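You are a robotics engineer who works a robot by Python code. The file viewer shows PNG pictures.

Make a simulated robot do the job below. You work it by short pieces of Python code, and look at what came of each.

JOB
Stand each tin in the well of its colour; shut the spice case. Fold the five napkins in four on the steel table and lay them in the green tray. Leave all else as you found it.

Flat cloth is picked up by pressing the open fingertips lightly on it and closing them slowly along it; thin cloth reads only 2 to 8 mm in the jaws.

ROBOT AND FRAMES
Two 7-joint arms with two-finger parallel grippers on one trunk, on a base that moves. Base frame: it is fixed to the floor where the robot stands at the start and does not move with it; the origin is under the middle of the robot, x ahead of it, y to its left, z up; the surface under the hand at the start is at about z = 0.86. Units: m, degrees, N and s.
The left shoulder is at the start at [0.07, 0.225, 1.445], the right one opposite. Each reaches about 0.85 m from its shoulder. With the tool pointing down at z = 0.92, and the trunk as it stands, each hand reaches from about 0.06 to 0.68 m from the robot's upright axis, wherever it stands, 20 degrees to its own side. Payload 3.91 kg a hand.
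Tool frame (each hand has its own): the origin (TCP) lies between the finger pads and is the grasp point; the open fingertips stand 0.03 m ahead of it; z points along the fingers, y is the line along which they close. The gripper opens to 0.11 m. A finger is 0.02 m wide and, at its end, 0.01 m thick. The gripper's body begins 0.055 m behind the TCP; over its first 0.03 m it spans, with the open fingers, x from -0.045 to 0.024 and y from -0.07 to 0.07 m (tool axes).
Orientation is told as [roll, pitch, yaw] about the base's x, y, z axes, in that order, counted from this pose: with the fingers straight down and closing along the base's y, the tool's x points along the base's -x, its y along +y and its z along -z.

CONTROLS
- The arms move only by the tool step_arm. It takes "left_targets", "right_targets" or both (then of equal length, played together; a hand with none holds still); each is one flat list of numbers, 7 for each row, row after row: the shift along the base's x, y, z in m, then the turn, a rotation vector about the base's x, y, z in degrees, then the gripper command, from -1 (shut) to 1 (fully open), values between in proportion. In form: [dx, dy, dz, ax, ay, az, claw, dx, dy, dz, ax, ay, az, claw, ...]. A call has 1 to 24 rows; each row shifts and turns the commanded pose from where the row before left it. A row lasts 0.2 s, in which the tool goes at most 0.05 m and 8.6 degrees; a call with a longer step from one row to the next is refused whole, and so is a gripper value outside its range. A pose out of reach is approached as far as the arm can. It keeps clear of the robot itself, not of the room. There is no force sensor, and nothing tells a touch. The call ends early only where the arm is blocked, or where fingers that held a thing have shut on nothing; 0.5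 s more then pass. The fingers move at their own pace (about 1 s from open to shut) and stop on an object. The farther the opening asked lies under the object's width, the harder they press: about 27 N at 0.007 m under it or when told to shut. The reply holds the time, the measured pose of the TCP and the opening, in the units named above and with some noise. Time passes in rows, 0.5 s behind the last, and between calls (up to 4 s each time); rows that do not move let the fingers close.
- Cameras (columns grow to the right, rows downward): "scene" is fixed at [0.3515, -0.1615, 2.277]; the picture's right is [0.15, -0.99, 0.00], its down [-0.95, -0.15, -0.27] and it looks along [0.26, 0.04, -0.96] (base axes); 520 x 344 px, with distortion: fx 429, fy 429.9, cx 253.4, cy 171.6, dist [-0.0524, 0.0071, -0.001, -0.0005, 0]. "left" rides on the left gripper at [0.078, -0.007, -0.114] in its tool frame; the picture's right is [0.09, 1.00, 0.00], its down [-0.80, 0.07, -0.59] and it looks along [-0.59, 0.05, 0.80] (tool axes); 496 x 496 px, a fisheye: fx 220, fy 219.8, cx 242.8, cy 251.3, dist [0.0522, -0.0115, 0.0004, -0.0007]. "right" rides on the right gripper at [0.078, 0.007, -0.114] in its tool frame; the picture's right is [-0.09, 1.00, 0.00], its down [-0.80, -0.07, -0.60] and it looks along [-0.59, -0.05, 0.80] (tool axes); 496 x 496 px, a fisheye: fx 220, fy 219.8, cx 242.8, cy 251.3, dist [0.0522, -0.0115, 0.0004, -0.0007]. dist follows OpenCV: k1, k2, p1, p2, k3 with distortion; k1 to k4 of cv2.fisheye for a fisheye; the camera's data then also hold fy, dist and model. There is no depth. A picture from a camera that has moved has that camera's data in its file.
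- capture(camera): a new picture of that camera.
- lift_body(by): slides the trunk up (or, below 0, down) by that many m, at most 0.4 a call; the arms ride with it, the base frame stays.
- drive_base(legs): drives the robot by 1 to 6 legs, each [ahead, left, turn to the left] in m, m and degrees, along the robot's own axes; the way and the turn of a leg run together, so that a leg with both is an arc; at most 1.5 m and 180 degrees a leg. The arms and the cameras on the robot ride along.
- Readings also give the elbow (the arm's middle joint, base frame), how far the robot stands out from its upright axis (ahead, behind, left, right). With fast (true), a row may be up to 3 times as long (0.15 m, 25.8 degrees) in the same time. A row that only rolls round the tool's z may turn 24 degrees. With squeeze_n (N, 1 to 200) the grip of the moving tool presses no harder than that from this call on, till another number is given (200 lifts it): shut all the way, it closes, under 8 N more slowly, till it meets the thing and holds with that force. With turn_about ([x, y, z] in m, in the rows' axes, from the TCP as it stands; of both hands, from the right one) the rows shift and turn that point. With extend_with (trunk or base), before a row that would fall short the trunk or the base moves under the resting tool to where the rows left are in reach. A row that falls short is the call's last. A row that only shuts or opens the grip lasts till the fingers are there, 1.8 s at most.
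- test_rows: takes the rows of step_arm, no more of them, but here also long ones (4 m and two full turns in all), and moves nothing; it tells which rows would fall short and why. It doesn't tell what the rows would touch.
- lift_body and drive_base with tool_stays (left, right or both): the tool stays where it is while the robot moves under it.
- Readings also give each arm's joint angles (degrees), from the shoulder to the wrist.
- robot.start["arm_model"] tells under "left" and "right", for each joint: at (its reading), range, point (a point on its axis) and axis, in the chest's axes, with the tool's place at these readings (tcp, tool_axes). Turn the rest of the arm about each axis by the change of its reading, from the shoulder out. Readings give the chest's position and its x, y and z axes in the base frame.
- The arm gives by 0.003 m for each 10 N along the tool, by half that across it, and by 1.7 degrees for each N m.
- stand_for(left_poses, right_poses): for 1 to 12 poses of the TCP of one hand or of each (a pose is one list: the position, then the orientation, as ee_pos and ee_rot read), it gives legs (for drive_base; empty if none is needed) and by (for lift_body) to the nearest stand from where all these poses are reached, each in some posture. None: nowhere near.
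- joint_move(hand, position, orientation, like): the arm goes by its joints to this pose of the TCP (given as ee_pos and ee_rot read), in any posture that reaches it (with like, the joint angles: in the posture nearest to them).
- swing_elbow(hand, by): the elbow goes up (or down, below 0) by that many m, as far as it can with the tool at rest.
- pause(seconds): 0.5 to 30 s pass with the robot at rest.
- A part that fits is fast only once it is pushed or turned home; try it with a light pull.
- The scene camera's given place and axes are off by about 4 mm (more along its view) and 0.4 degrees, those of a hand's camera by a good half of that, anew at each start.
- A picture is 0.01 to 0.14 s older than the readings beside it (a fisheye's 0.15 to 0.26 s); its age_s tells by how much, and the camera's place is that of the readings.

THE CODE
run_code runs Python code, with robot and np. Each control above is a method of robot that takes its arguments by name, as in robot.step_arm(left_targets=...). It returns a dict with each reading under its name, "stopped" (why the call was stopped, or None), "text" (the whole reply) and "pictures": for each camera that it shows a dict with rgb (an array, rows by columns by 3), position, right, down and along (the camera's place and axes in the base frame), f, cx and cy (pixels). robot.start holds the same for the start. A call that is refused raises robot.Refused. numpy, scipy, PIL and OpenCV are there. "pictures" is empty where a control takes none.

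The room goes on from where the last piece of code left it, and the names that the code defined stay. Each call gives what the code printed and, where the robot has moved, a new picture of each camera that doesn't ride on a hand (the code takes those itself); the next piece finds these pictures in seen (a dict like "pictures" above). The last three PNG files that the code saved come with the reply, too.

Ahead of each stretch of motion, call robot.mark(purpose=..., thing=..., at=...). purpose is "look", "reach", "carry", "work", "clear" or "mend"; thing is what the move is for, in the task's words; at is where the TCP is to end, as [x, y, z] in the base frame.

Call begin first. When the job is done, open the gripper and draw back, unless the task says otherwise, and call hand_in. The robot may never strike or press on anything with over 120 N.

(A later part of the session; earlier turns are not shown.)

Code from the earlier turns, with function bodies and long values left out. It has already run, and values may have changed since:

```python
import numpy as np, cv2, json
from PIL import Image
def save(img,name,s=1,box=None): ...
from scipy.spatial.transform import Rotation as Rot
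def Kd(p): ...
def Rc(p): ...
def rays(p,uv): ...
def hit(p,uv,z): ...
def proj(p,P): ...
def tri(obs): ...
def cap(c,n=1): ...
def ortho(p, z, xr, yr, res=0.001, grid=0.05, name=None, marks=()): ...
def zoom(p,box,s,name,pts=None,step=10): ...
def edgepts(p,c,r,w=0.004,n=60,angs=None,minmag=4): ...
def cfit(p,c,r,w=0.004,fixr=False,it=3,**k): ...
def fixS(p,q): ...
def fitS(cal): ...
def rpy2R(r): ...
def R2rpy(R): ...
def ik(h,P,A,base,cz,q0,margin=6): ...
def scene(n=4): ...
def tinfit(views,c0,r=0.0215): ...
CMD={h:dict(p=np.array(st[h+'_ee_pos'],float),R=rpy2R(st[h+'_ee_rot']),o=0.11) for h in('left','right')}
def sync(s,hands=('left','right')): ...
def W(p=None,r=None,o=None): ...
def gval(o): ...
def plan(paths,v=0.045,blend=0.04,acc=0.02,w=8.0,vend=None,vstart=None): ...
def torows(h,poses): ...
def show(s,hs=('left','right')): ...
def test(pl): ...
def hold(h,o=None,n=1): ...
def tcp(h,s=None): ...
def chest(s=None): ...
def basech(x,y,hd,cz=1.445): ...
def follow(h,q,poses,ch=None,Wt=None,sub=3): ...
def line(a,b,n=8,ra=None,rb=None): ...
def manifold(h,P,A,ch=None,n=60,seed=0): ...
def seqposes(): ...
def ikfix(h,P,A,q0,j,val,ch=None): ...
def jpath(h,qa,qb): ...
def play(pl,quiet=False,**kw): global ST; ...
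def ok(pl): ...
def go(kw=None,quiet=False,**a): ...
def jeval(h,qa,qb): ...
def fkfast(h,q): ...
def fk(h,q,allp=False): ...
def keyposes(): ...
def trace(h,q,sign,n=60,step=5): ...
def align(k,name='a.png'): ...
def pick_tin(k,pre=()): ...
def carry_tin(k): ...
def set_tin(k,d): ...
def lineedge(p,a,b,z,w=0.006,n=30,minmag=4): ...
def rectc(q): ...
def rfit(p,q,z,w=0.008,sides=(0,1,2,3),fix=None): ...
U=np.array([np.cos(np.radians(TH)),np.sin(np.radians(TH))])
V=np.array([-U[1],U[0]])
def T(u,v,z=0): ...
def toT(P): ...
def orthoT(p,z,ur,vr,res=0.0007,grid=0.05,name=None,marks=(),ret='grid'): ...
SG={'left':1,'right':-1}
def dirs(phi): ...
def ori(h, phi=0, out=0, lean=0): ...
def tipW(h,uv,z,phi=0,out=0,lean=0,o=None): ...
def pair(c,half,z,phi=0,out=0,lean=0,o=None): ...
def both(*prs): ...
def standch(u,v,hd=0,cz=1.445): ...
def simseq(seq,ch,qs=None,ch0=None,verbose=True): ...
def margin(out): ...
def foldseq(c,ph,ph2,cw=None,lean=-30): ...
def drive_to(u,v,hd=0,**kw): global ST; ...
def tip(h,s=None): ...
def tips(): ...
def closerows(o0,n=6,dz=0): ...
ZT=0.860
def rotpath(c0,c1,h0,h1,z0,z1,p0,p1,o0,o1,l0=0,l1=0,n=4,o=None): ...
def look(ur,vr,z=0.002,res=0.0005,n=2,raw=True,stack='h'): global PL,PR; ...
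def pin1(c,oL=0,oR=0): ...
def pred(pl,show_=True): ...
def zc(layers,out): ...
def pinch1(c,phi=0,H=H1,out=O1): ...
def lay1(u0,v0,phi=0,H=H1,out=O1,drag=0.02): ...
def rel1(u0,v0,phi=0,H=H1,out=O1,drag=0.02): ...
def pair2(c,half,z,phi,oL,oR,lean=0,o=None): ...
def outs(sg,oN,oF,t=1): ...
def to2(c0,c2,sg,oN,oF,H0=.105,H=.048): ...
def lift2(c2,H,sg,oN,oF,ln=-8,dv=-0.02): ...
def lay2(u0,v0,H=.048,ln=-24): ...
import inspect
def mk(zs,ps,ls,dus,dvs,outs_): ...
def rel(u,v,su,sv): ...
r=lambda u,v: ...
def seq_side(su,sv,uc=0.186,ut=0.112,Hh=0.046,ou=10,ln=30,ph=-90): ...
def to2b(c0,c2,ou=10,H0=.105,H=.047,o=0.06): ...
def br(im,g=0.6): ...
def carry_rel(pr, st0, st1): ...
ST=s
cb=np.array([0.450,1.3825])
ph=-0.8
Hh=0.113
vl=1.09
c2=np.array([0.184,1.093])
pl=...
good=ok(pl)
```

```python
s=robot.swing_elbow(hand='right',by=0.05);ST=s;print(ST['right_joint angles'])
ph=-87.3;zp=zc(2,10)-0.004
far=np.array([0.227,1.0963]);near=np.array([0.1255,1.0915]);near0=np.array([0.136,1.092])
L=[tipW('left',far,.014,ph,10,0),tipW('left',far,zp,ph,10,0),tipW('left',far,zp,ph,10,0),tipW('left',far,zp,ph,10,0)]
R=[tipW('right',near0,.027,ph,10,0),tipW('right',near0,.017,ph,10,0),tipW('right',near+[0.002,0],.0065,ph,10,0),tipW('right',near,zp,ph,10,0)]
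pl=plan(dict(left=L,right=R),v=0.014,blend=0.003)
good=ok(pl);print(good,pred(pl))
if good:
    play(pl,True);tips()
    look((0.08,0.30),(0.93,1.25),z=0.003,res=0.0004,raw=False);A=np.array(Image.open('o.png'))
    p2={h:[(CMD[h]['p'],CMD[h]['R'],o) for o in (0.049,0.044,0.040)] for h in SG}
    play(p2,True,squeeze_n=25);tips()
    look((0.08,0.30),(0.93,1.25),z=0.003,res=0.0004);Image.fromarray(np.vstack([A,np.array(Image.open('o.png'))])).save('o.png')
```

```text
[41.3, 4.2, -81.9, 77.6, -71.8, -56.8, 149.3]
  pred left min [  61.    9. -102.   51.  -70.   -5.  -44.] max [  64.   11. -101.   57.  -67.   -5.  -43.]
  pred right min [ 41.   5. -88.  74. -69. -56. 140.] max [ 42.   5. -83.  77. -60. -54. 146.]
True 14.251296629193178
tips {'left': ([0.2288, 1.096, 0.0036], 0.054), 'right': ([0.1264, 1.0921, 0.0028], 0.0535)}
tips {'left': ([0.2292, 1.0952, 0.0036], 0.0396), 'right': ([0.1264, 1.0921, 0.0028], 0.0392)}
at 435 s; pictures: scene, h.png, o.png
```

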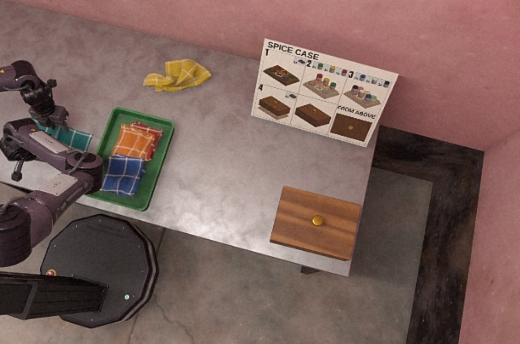

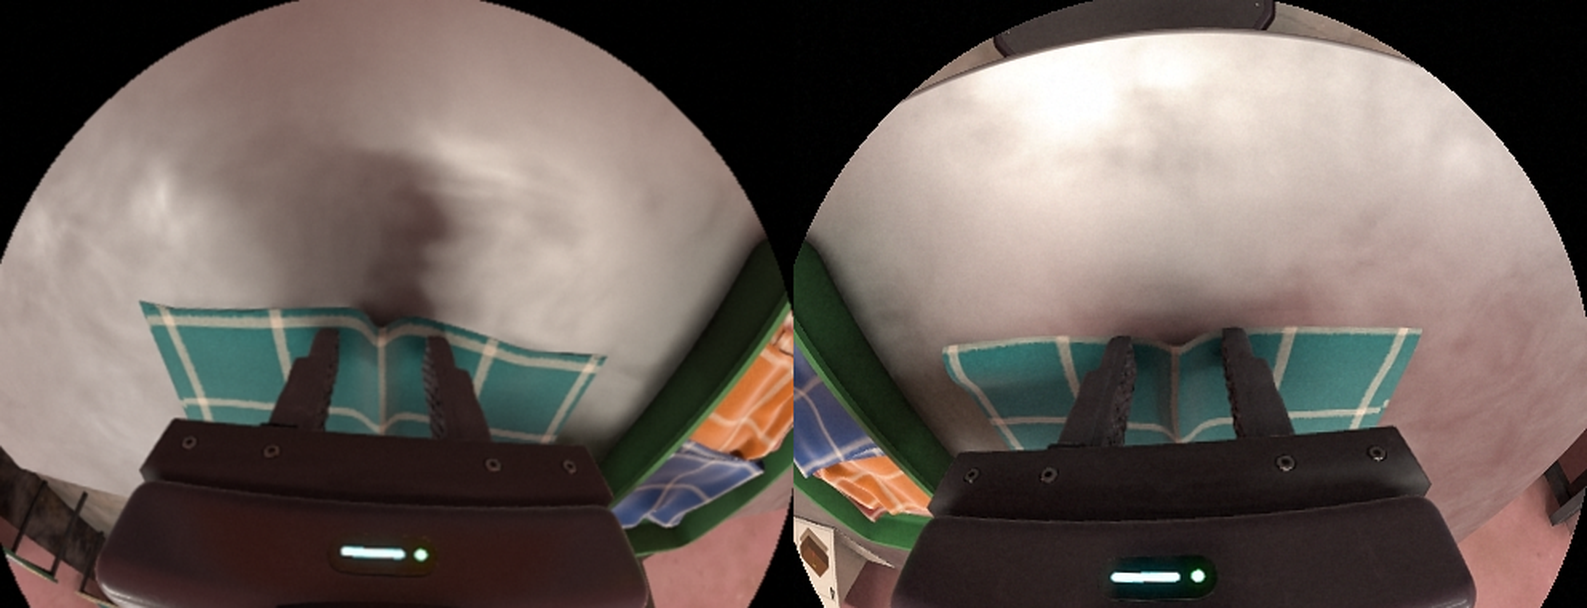

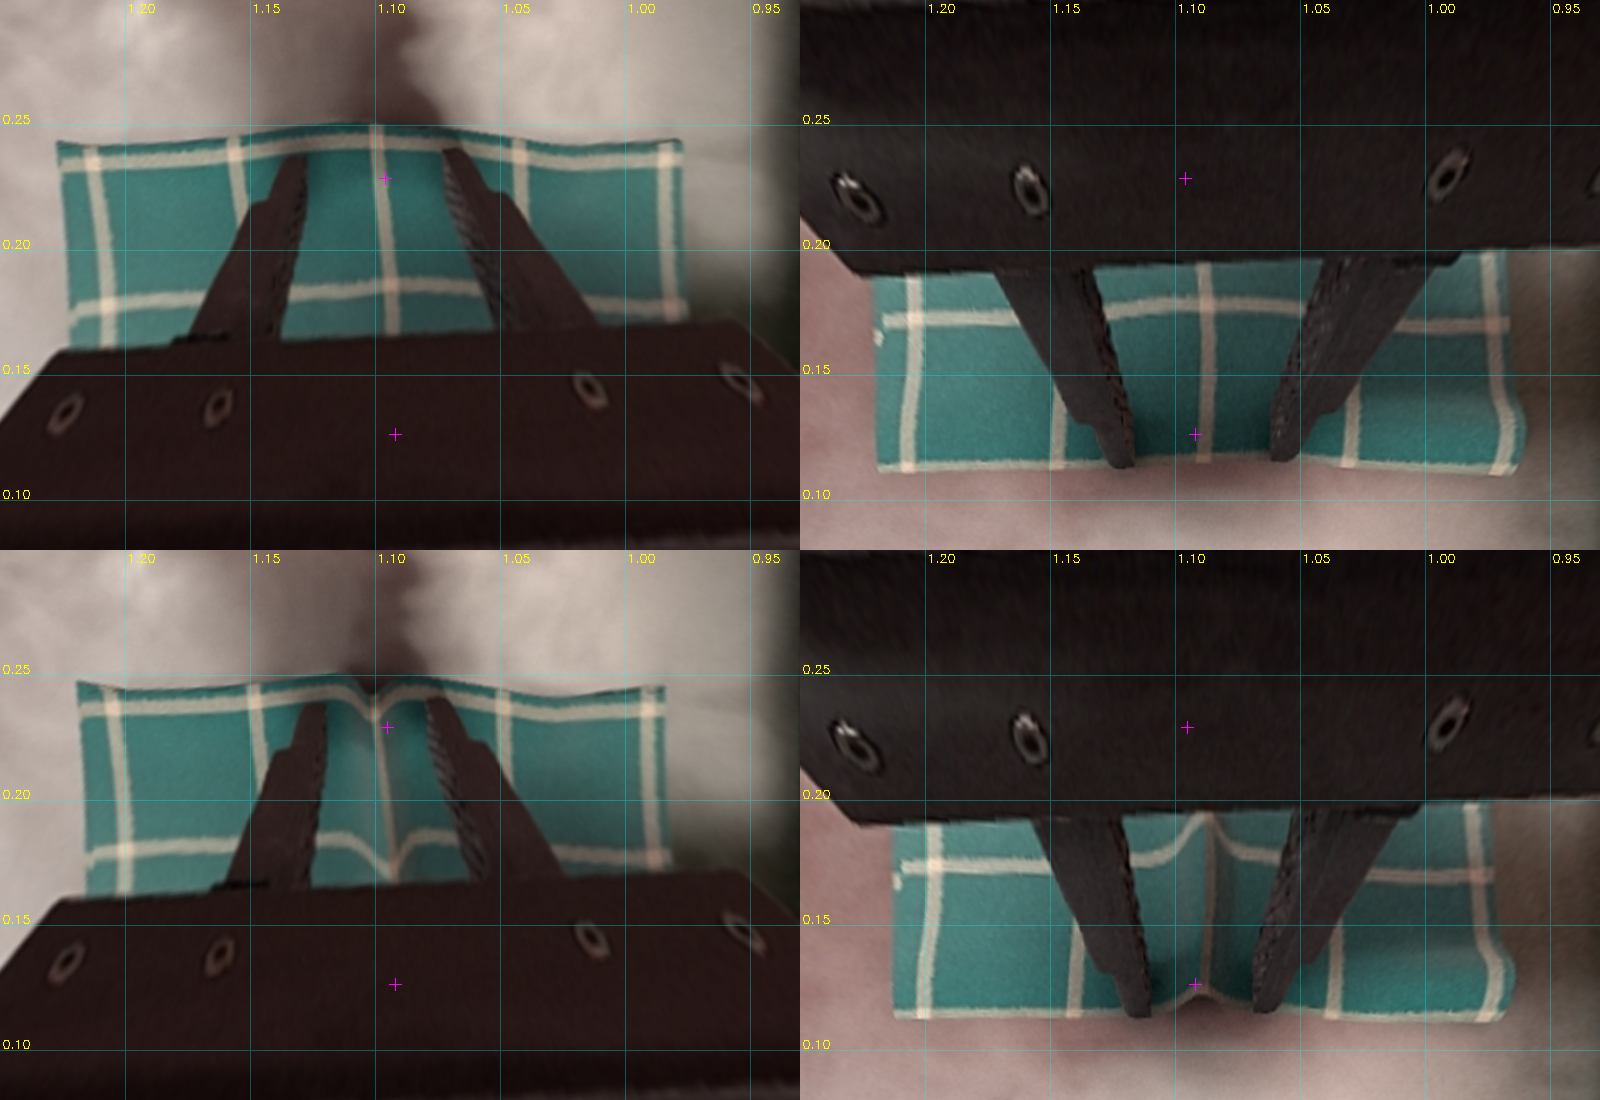

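```python
play(closerows(0.040,4),True,squeeze_n=25);tips()
look((0.08,0.30),(0.93,1.25),z=0.003,res=0.0004,raw=False)
ops=[ST[h+'_opening'] if h+'_opening' in ST else None for h in SG];print(ops,[k for k in ST if 'open' in k or 'claw' in k or 'grip' in k]);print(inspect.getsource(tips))
```

```text
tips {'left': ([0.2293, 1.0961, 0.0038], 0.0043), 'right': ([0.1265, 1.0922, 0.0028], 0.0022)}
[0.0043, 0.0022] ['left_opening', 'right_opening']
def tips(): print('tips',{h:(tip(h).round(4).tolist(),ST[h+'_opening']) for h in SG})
at 443 s; pictures: scene, o.png
```

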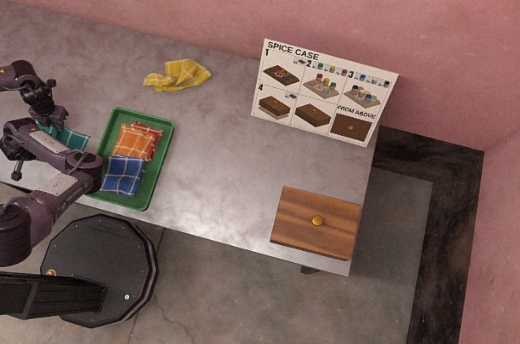

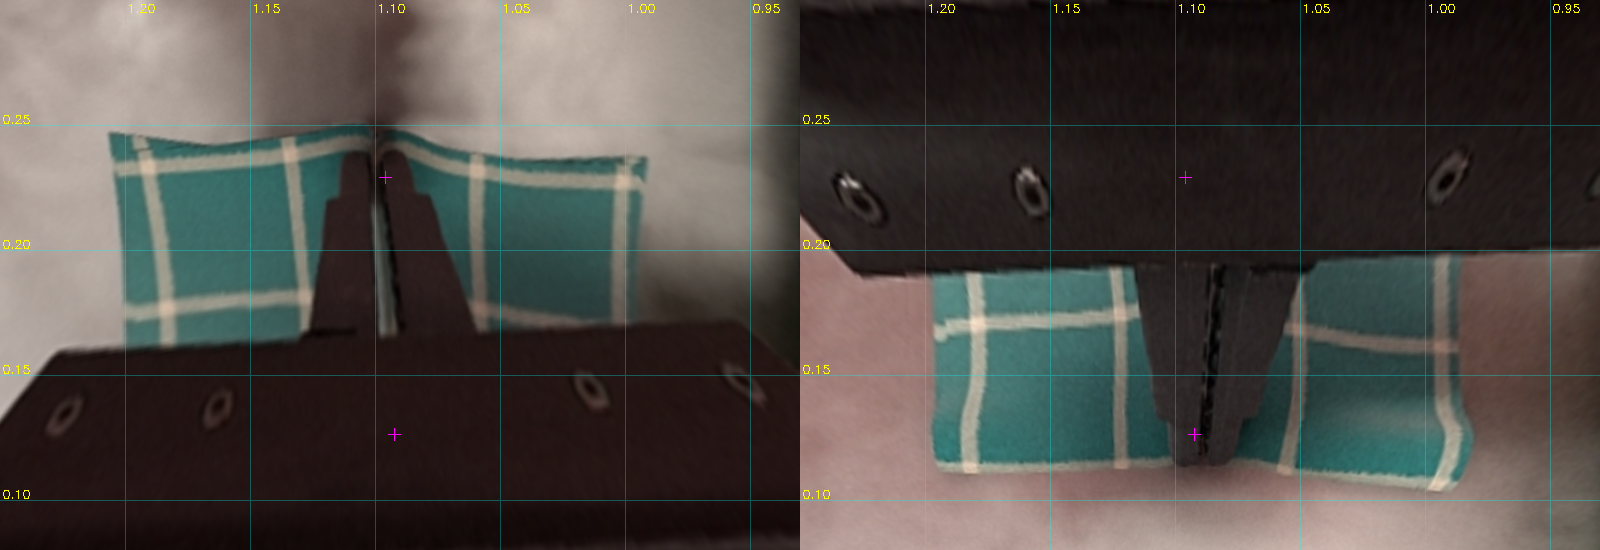

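```python
robot.mark(purpose='work',thing='teal napkin (second fold)',at=[float(x) for x in T(0.12,1.125,0.045)])
c2=np.array([0.177,1.094]);Hh=0.051
pl=plan(both(pair(c2,Hh,0.007,-87.5,10,0),*mk([.035,.075,.115,.134],[-86,-60,-30,0],[0,-1,-3,-6],[0,.03,.07,.105],[0,-.008,-.016,-.02],[10,10,11,11])),v=0.028,blend=0.02,w=6.5,vstart=0.003,acc=0.01)
good=ok(pl);print(good,pred(pl))
if good:
    play(pl,True);tips();print(ST['left_joint angles'],ST['right_joint angles'])
    PL=cap('left',2);PR=cap('right',2)
    a=zoom(PL,(175,120,315,260),6,None);b=zoom(PR,(175,120,315,260),6,None)
    Image.fromarray(br(np.hstack([a,b]),0.8)).save('z.png')
```

```text
pred left min [  59.    9. -102.   51.  -73.  -21.  -45.] max [ 65.  34. -75.  84. -67.  -5.  40.]
  pred right min [ 41.   5. -89.  74. -71. -55.  52.] max [ 68.  20. -85.  88. -61. -17. 143.]
True 10.835096109568923
tips {'left': ([0.2828, 1.1253, 0.1337], 0.0022), 'right': ([0.283, 1.0237, 0.1344], 0.0022)}
[59.0, 34.7, -75.6, 86.5, -70.7, -21.1, 41.3] [68.7, 19.5, -89.5, 79.6, -66.4, -17.6, 53.7]
at 448 s; pictures: scene, z.png
```

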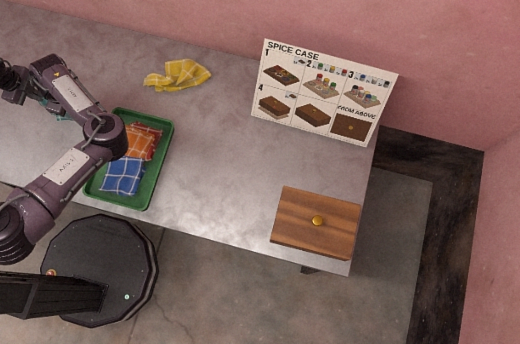

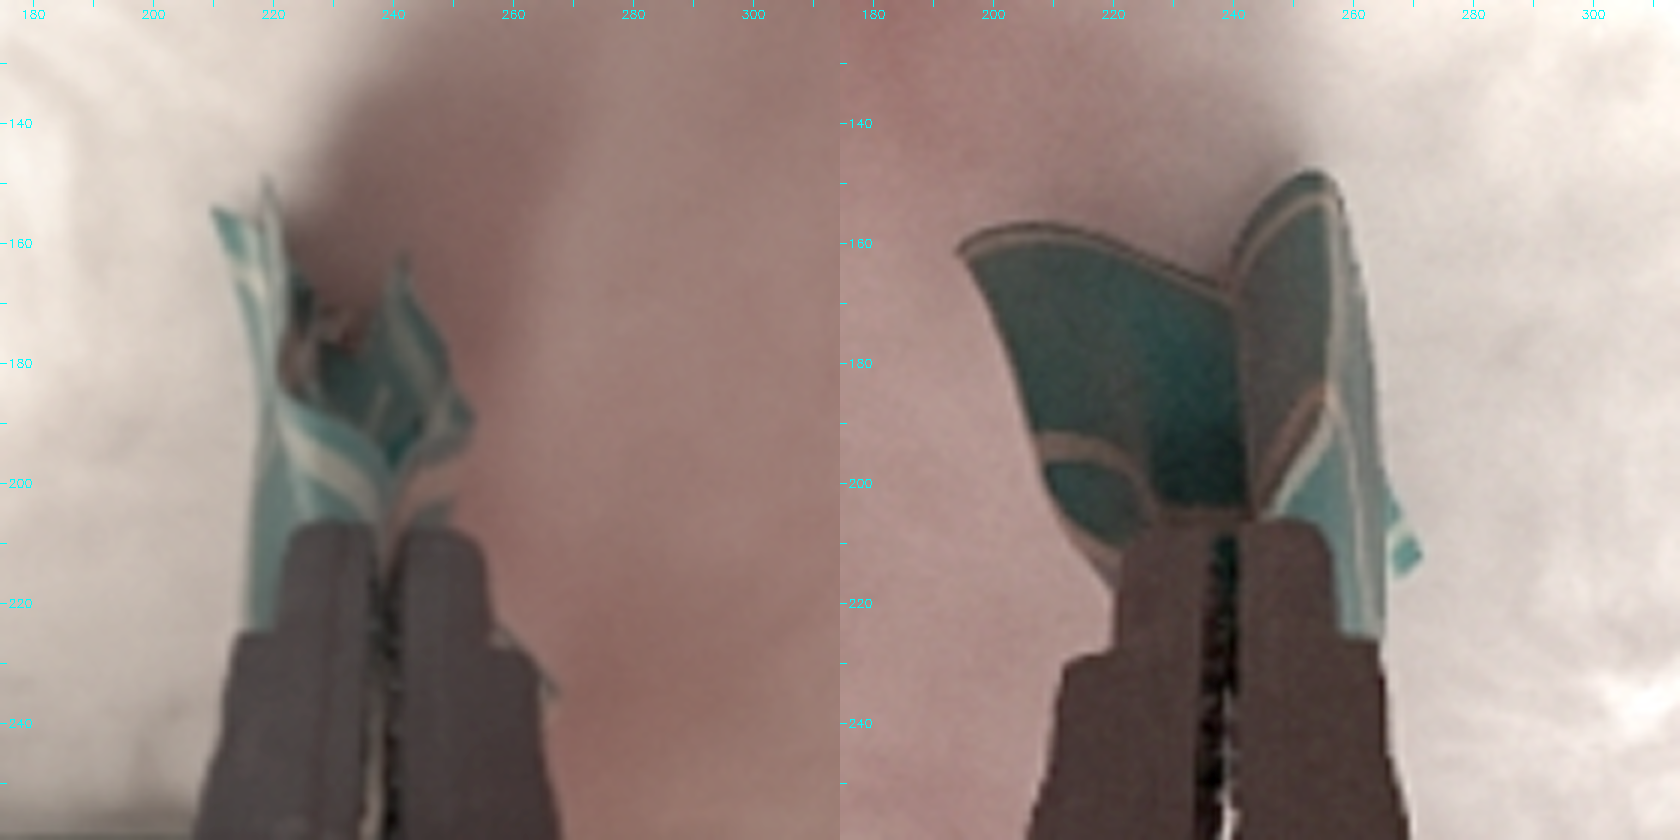

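```python
vl=1.074
p0=[pair((0.295,vl),Hh,.124,0,11,-14),pair((0.285,vl),Hh,.112,0,11,-22)]
p1=[pair((0.22,vl),Hh,.09,0,11,-28),pair((0.174,vl),Hh,.055,0,11,-30),pair((0.13,vl),Hh,.02,0,11,-30)]
pl=plan(both(*p0,*p1),v=0.022,blend=0.015);good=ok(pl);print(good,pred(pl))
if good:
    play(pl,True);tips();print(ST['left_joint angles'],ST['right_joint angles'])
    look((0.08,0.30),(0.95,1.2),z=0.004,res=0.0004)
```

```text
pred left min [  38.   36. -106.   88.  -64.  -48.    2.] max [ 57.  50. -77. 110.  10. -25.  38.]
  pred right min [  57.   21. -124.   81.  -61.  -58.   40.] max [ 68.  28. -91. 103.  -9. -23.  52.]
True 20.04802096080926
tips {'left': ([0.13, 1.1258, 0.0204], 0.0022), 'right': ([0.1306, 1.0233, 0.0202], 0.0022)}
[39.1, 48.4, -108.0, 108.6, 10.1, -48.2, 3.1] [56.5, 23.5, -123.3, 101.4, -8.8, -58.5, 39.8]
at 450 s; pictures: scene, o.png, h.png
```

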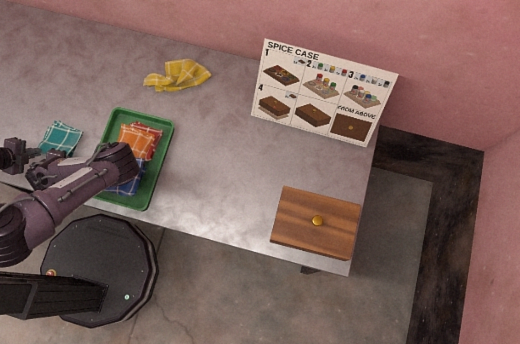

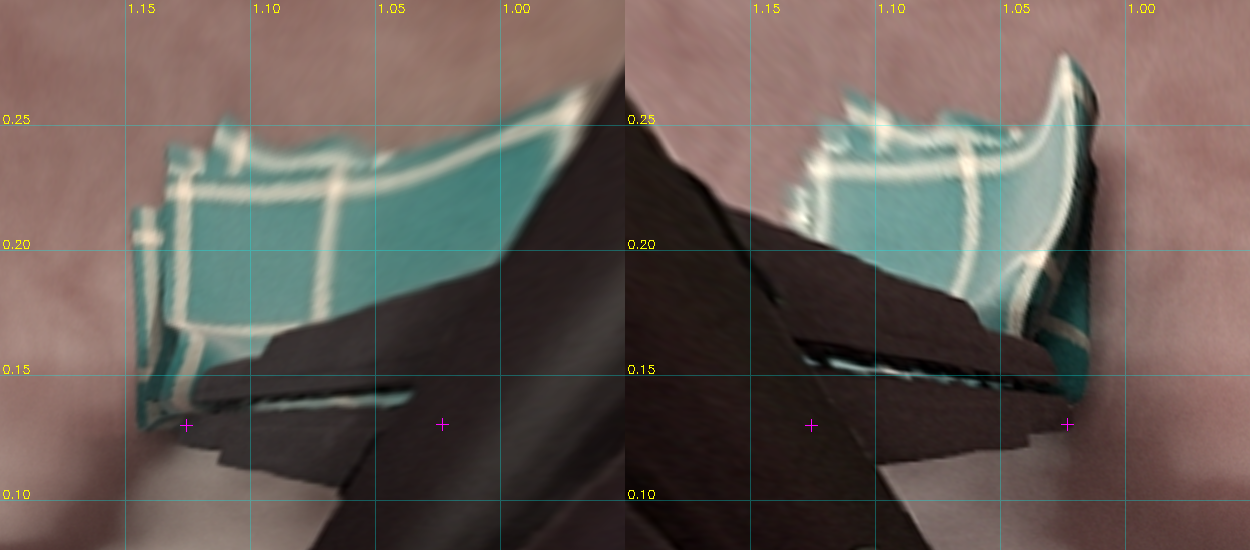

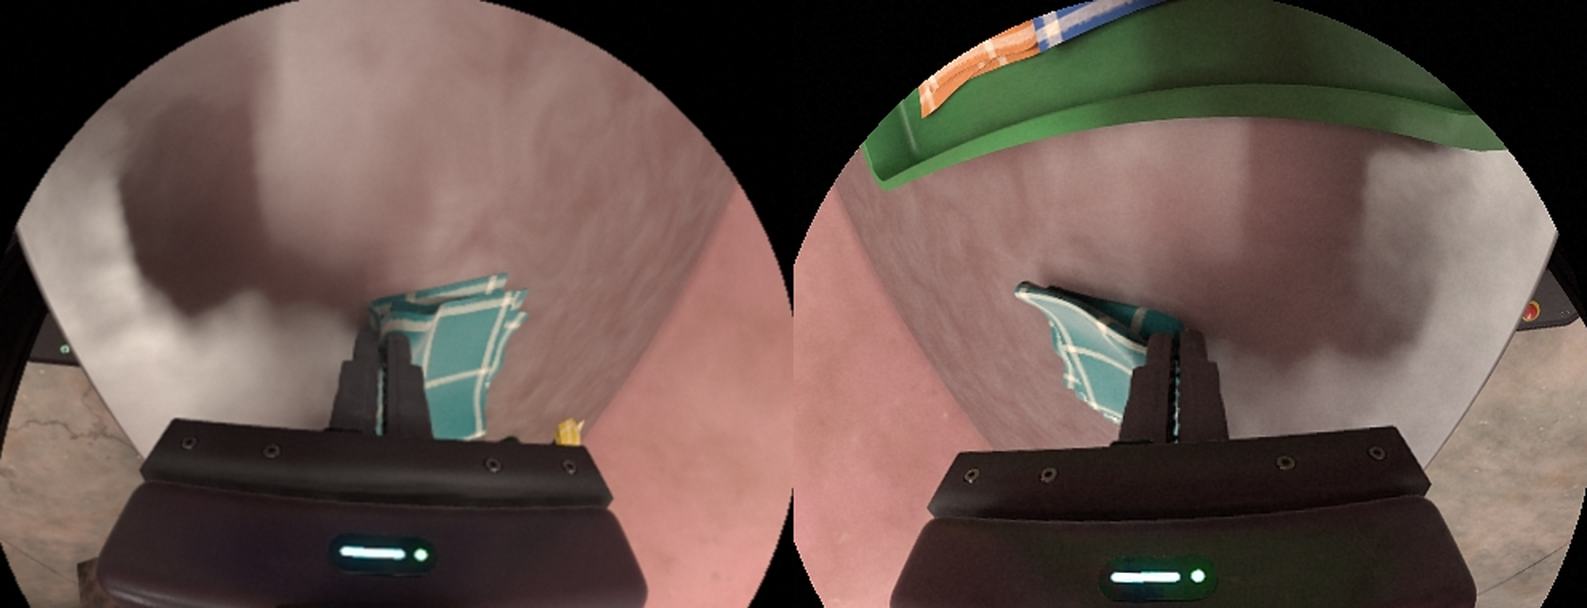

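```python
PL=cap('left',8);PR=cap('right',8)
a=br(zoom(PL,(220,160,340,250),8,None),0.7);b=br(zoom(PR,(130,165,260,270),6.5,None),0.7)
b=cv2.resize(b,(int(b.shape[1]*a.shape[0]/b.shape[0]),a.shape[0]))
Image.fromarray(np.hstack([a,b])).save('z.png')
S=scene(6);orthoT(S,0.004,(0.10,0.28),(0.97,1.18),0.00025,grid=0.02,name='s.png')
```

```text
at 450 s; pictures: z.png, s.png
```

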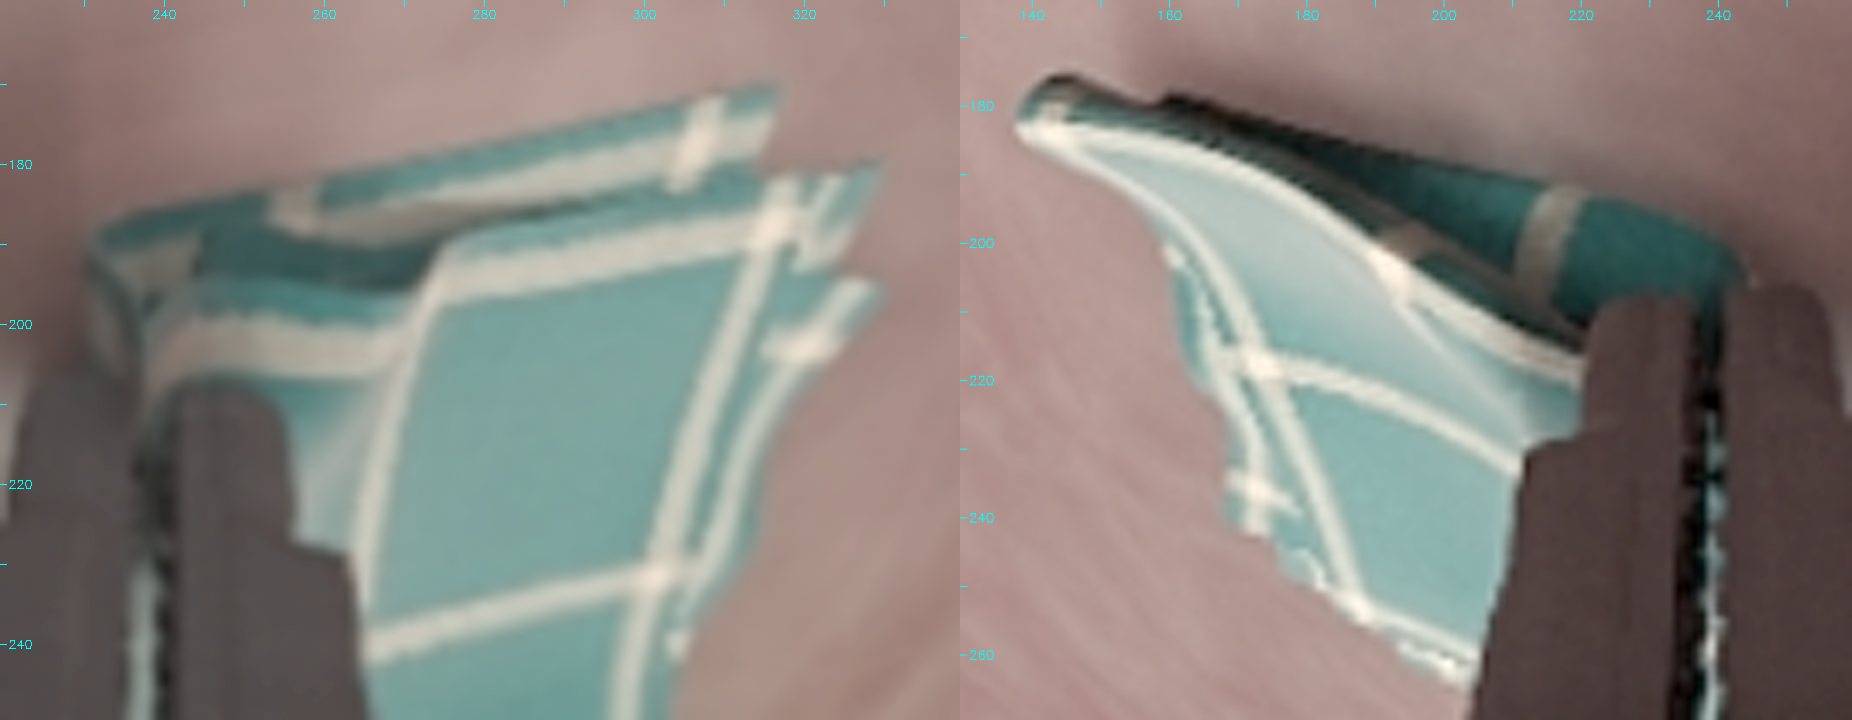

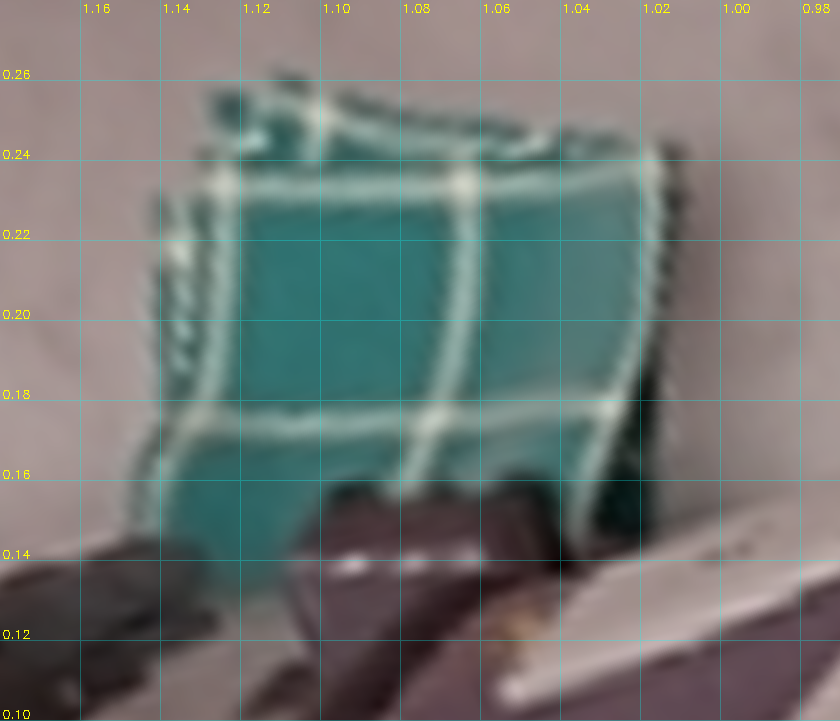

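```python
vt=0.812
robot.mark(purpose='carry',thing='teal napkin to the green tray',at=[float(x) for x in T(0.075,vt+Hh,0.06)])
carry=[pair((0.185,vl),Hh,.085,0,11,-24),pair((0.225,vl-0.03),Hh,.165,0,11,-18),pair((0.245,0.90),Hh,.175,0,11,-20),pair((0.245,vt),Hh,.163,0,11,-24)]
lay=[pair((0.235,vt),Hh,.137,0,11,-29),pair((0.18,vt),Hh,.112,0,11,-32),pair((0.133,vt),Hh,.074,0,11,-34),pair((0.088,vt),Hh,.036,0,11,-34)]
pl=plan(both(*carry,*lay),v=0.035,blend=0.03);good=ok(pl);print(good,pred(pl))
if good:
    go(**both(*carry),v=0.032,blend=0.03,quiet=True);tips()
    PL=cap('left',2);PR=cap('right',2)
    a=zoom(PL,(165,120,315,270),5.5,None);b=zoom(PR,(175,120,325,270),5.5,None)
    Image.fromarray(br(np.hstack([a,b]),0.8)).save('z.png')
```

```text
pred left min [  40.   -6. -117.   77.  -72.  -68.    8.] max [ 58.  50. -75. 112.   1. -39.  59.]
  pred right min [  30.   26. -118.  102.  -64.  -56.  -10.] max [ 62.  80. -84. 119.  24. -22.  58.]
True 12.31803573422026
tips {'left': ([0.2457, 0.863, 0.1628], 0.002), 'right': ([0.2459, 0.7612, 0.163], 0.0022)}
at 455 s; pictures: scene, z.png
```

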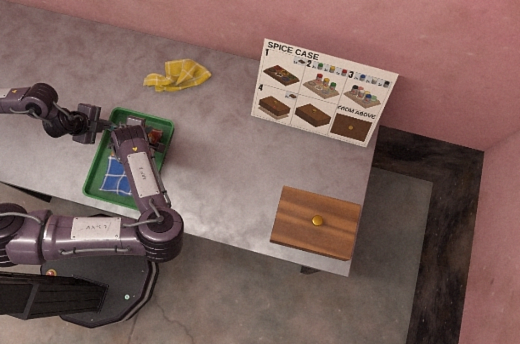

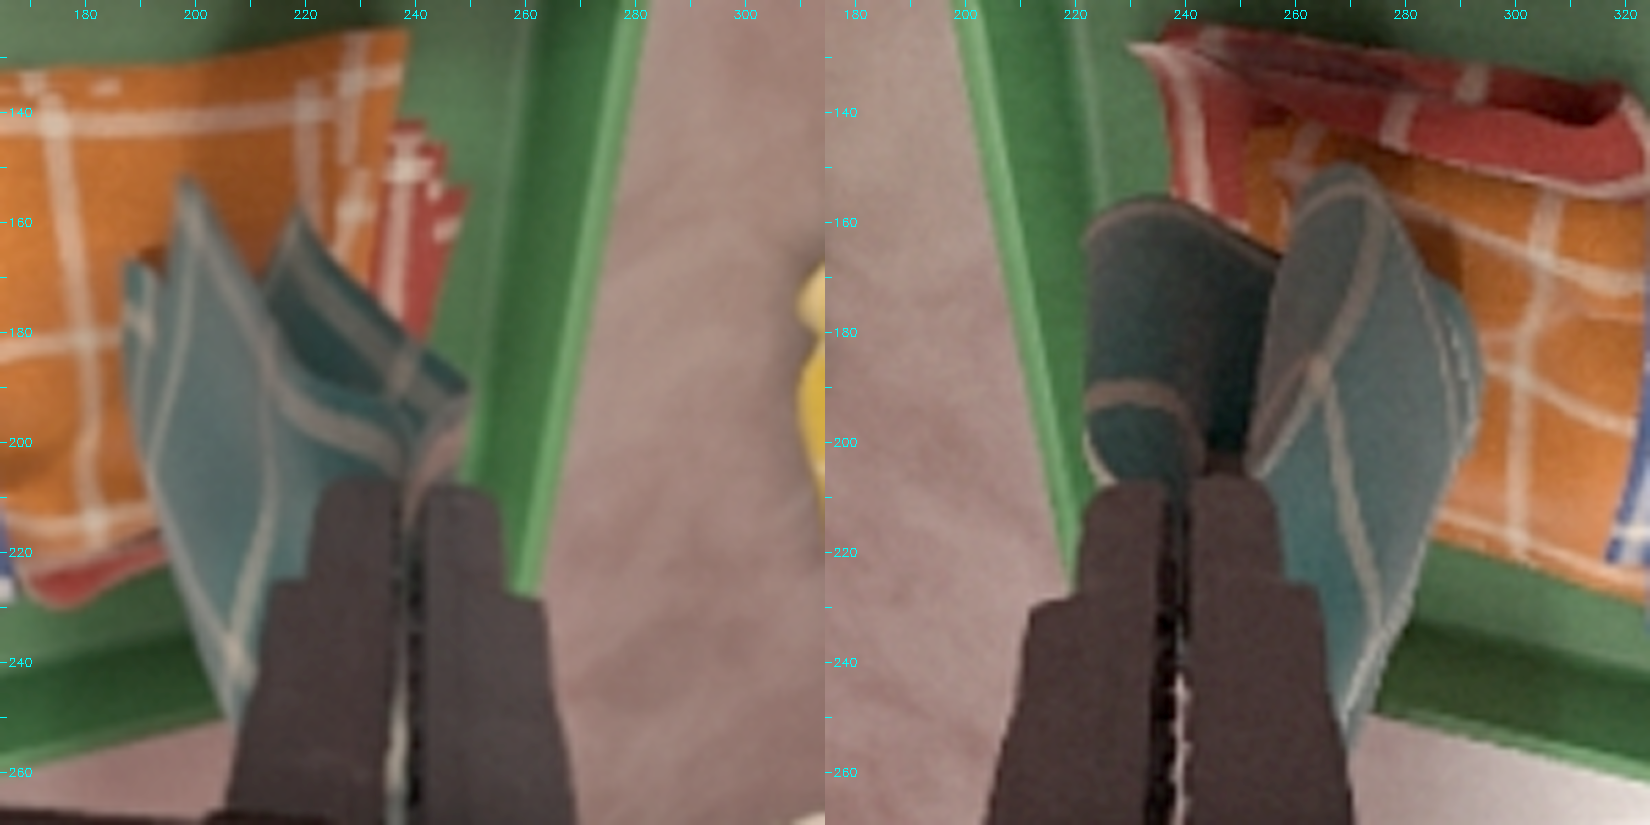

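```python
PL=cap('left',8);PR=cap('right',8)
a=zoom(PL,(175,140,265,230),9,None);b=zoom(PR,(235,140,305,270),810/130,None)
Image.fromarray(br(np.hstack([a,b[:810]]),0.7)).save('z.png')
for px in((198,151),(219,156),(188,167)):
    print(px,[toT(hit(PL,px,ZT+z)).round(3) for z in(0.07,0.055,0.04,0.025)])
    print('   in right',[proj(PR,hit(PL,px,ZT+z)).round(0) for z in(0.07,0.055,0.04,0.025)])
```

```text
(198, 151) [array([0.235, 0.882, 0.07 ]), array([0.239, 0.876, 0.055]), array([0.242, 0.87 , 0.04 ]), array([0.246, 0.863, 0.025])]
   in right [array([283., 248.]), array([284., 238.]), array([285., 227.]), array([285., 217.])]
(219, 156) [array([0.257, 0.874, 0.07 ]), array([0.263, 0.867, 0.055]), array([0.268, 0.86 , 0.04 ]), array([0.273, 0.854, 0.025])]
   in right [array([268., 241.]), array([268., 230.]), array([268., 219.]), array([268., 209.])]
(188, 167) [array([0.225, 0.866, 0.07 ]), array([0.227, 0.858, 0.055]), array([0.23 , 0.851, 0.04 ]), array([0.233, 0.844, 0.025])]
   in right [array([292., 242.]), array([293., 230.]), array([294., 219.]), array([295., 208.])]
at 455 s; pictures: z.png
```

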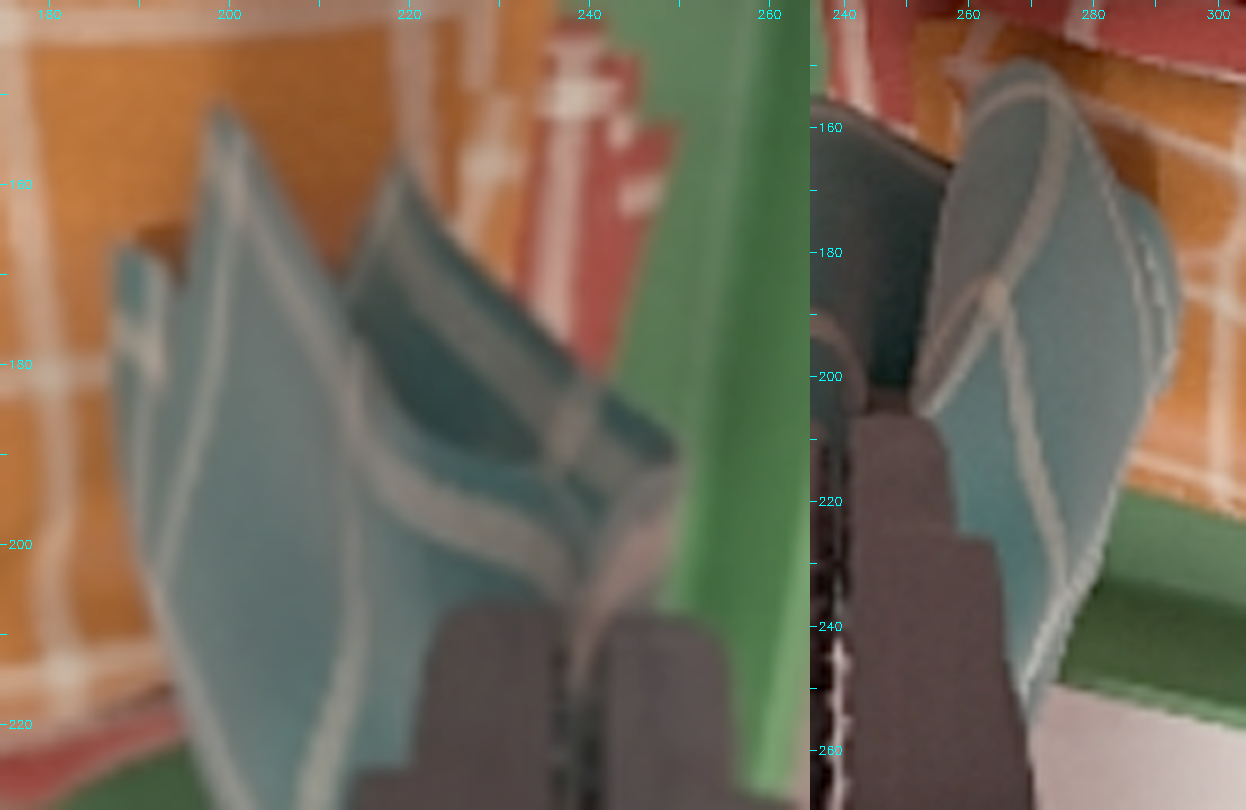

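```python
lay=[pair((0.225,vt),Hh,.14,0,11,-28),pair((0.18,vt),Hh,.114,0,11,-32),pair((0.133,vt),Hh,.075,0,11,-34),pair((0.088,vt),Hh,.036,0,11,-34)]
go(**both(*lay),v=0.02,blend=0.015,quiet=True);tips()
look((0.04,0.30),(0.70,0.92),z=0.024,res=0.0003)
S=scene(6);orthoT(S,0.024,(0.04,0.34),(0.70,0.92),0.0003,grid=0.02,name='s.png')
```

```text
tips {'left': ([0.0886, 0.8633, 0.0361], 0.002), 'right': ([0.0885, 0.7609, 0.0358], 0.0022)}
at 458 s; pictures: scene, o.png, h.png, s.png
```

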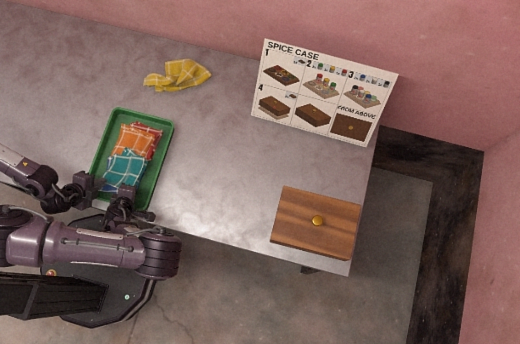

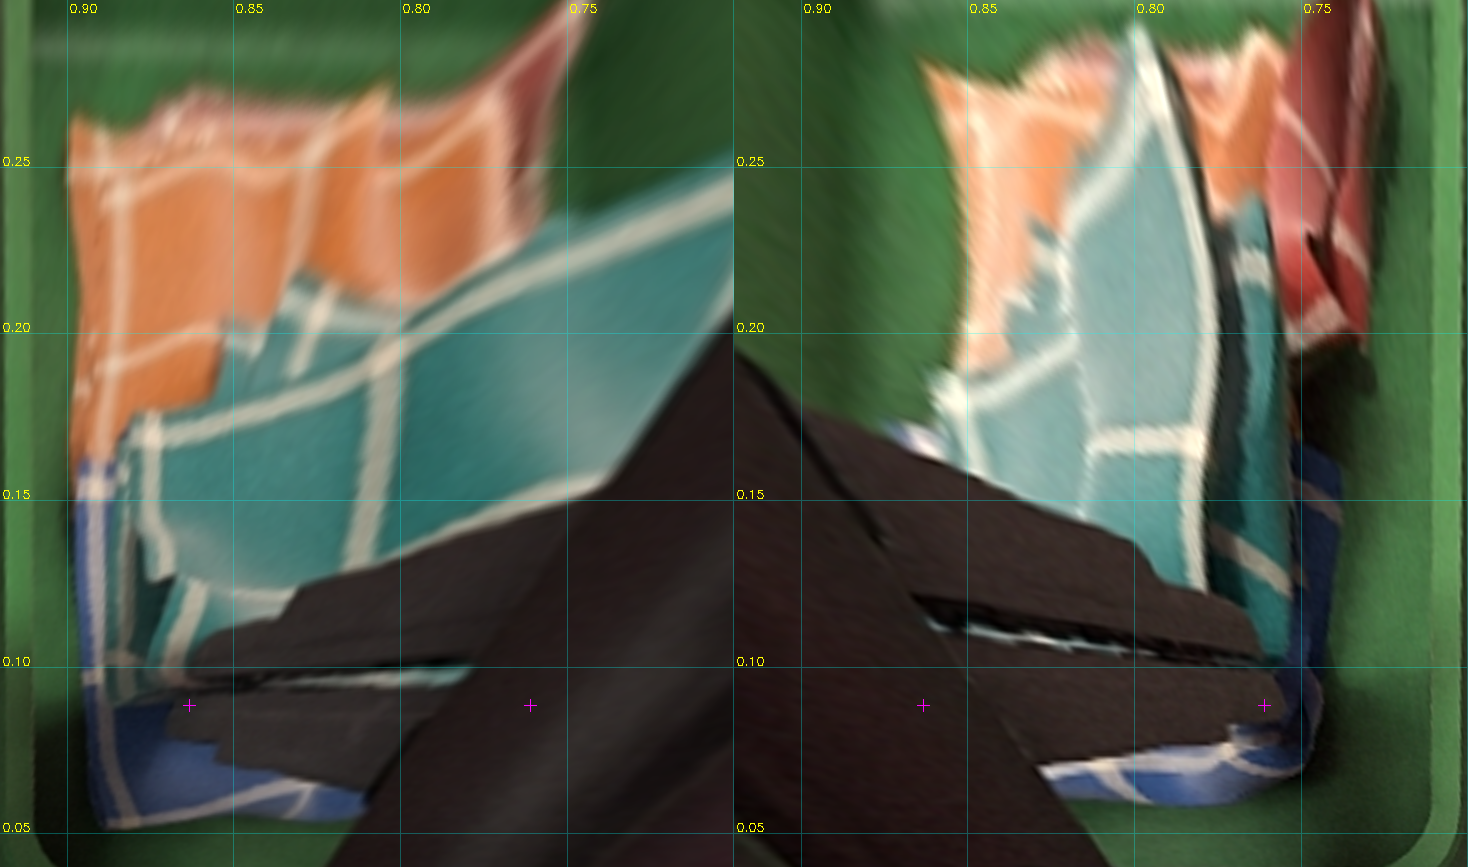

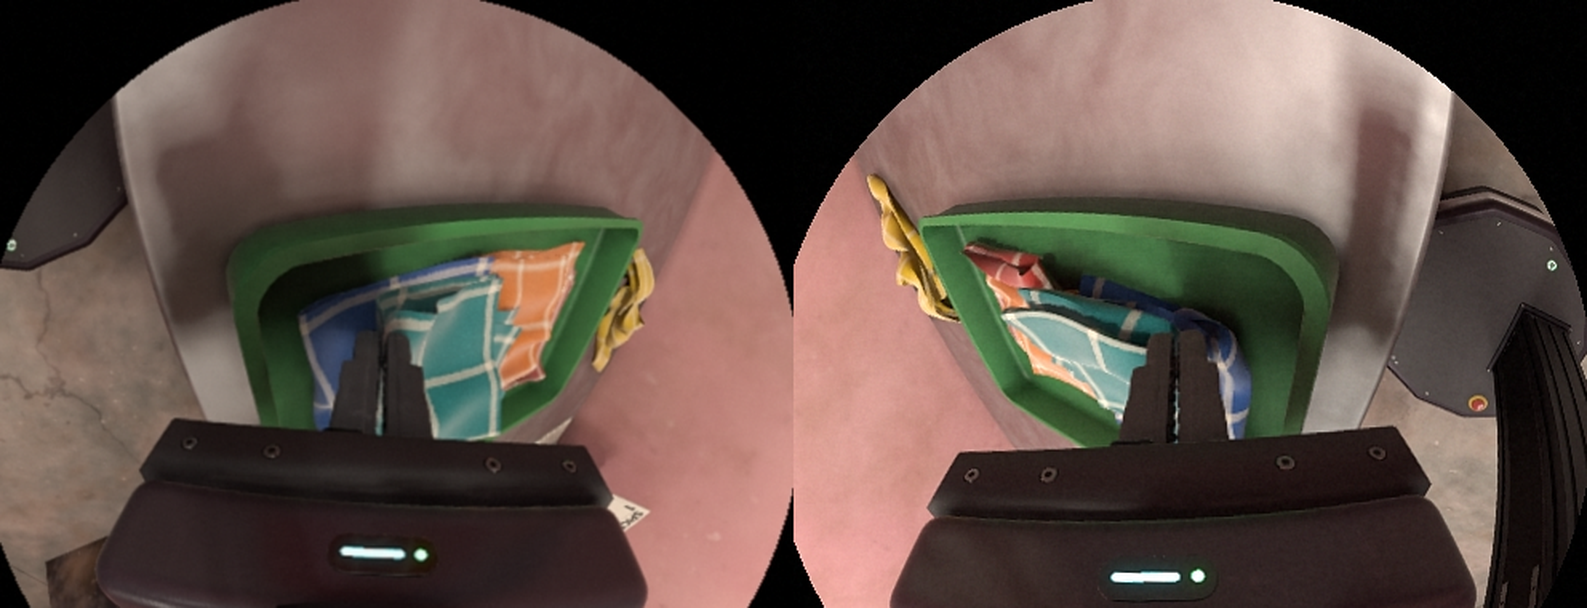

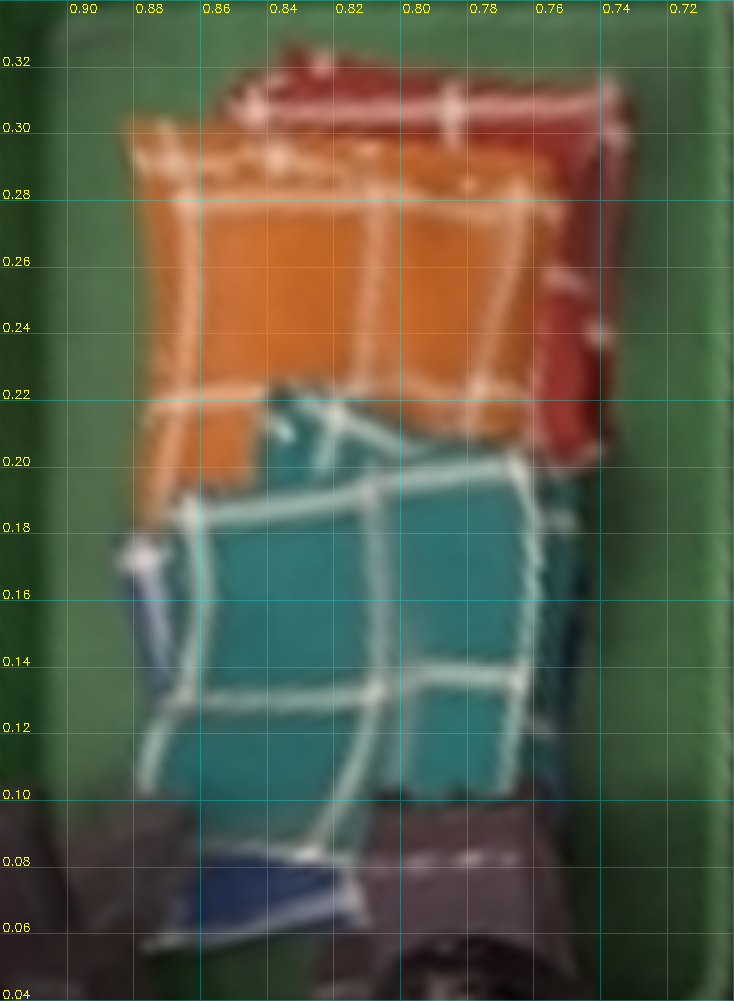

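```python
U3=np.r_[U,0];V3=np.r_[V,0]
def rollpair(rt,beta,lean=0,half=None,ou=11,o=None,phi=0):
    # rt: right fingertip (u,v,z); beta>0: right hand higher
    half=half or Hh
    pr=pair((rt[0],rt[1]+half),half,rt[2],0,ou,lean,o)
    Rb=(Rot.from_euler('z',phi,degrees=True)*Rot.from_rotvec(-np.radians(beta)*U3)).as_matrix();c=T(*rt)
    return {h:W(c+Rb@(np.array(w['p'])-c),Rb@w['r'],o) for h,w in pr.items()}
for rt,ln in(((0.2,0.76,0.23),-10),((0.22,0.72,0.23),-8),((0.18,0.70,0.23),-6),((0.25,0.76,0.23),-5)):
    seq=[pair((0.135,vt),Hh,.10,0,11,-26),rollpair((0.18,0.76,0.18),10,-16),rollpair(rt,32,ln),rollpair(rt,56,ln)]
    print(rt,[toT(seq[-1][h]['p']+0.03*seq[-1][h]['r'][:,2]).round(3) for h in SG]);o=simseq(seq,chest())
    pl=plan(both(*seq),v=0.035,blend=0.03);print(ok(pl))
```

```text
(0.2, 0.76, 0.23) [array([0.2  , 0.817, 0.145]), array([0.2 , 0.76, 0.23])]
[[  48.    1.  -94.   87.  -53.  -63.   58.   47.   82. -101.  122.  -11.  -29.    9.]
 [  51.    7.  -79.   91.  -61.  -47.   58.   64.   72.  -87.  123.  -63.  -29.   41.]
 [  46.   18.  -76.   93.  -41.  -24.   43.   74.   45.  -87.  113. -104.  -30.   70.]
 [  34.   18.  -77.   81.  -18.    3.   27.   75.   23. -101.   98. -123.  -31.   89.]]
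True
(0.22, 0.72, 0.23) [array([0.22 , 0.777, 0.145]), array([0.22, 0.72, 0.23])]
[[  48.    1.  -94.   87.  -53.  -63.   58.   47.   82. -101.  122.  -11.  -29.    9.]
 [  51.    7.  -79.   91.  -61.  -47.   58.   64.   72.  -87.  123.  -63.  -29.   41.]
 [  48.    9.  -74.   81.  -43.  -21.   42.   75.   50.  -86.  108. -100.  -29.   59.]
 [  37.    9.  -75.   69.  -22.    5.   26.   76.   29. -100.   95. -120.  -34.   80.]]
True
(0.18, 0.7, 0.23) [array([0.18 , 0.757, 0.145]), array([0.18, 0.7 , 0.23])]
[[  48.    1.  -94.   87.  -53.  -63.   58.   47.   82. -101.  122.  -11.  -29.    9.]
 [  51.    7.  -79.   91.  -61.  -47.   58.   64.   72.  -87.  123.  -63.  -29.   41.]
 [  46.    7.  -76.   84.  -44.  -25.   44.   74.   57.  -86.  116. -101.  -28.   62.]
 [  35.    8.  -77.   73.  -21.    2.   27.   74.   34. -100.  104. -122.  -32.   86.]]
True
(0.25, 0.76, 0.23) [array([0.25 , 0.817, 0.145]), array([0.25, 0.76, 0.23])]
[[  48.    1.  -94.   87.  -53.  -63.   58.   47.   82. -101.  122.  -11.  -29.    9.]
 [  51.    7.  -79.   91.  -61.  -47.   58.   64.   72.  -87.  123.  -63.  -29.   41.]
 [  50.   12.  -71.   78.  -49.  -14.   40.   76.   39.  -86.   96. -103.  -26.   60.]
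 [  39.   11.  -70.   65.  -31.   12.   24.   77.   19. -100.   81. -118.  -31.   75.]]
True
at 458 s; pictures: scene
```

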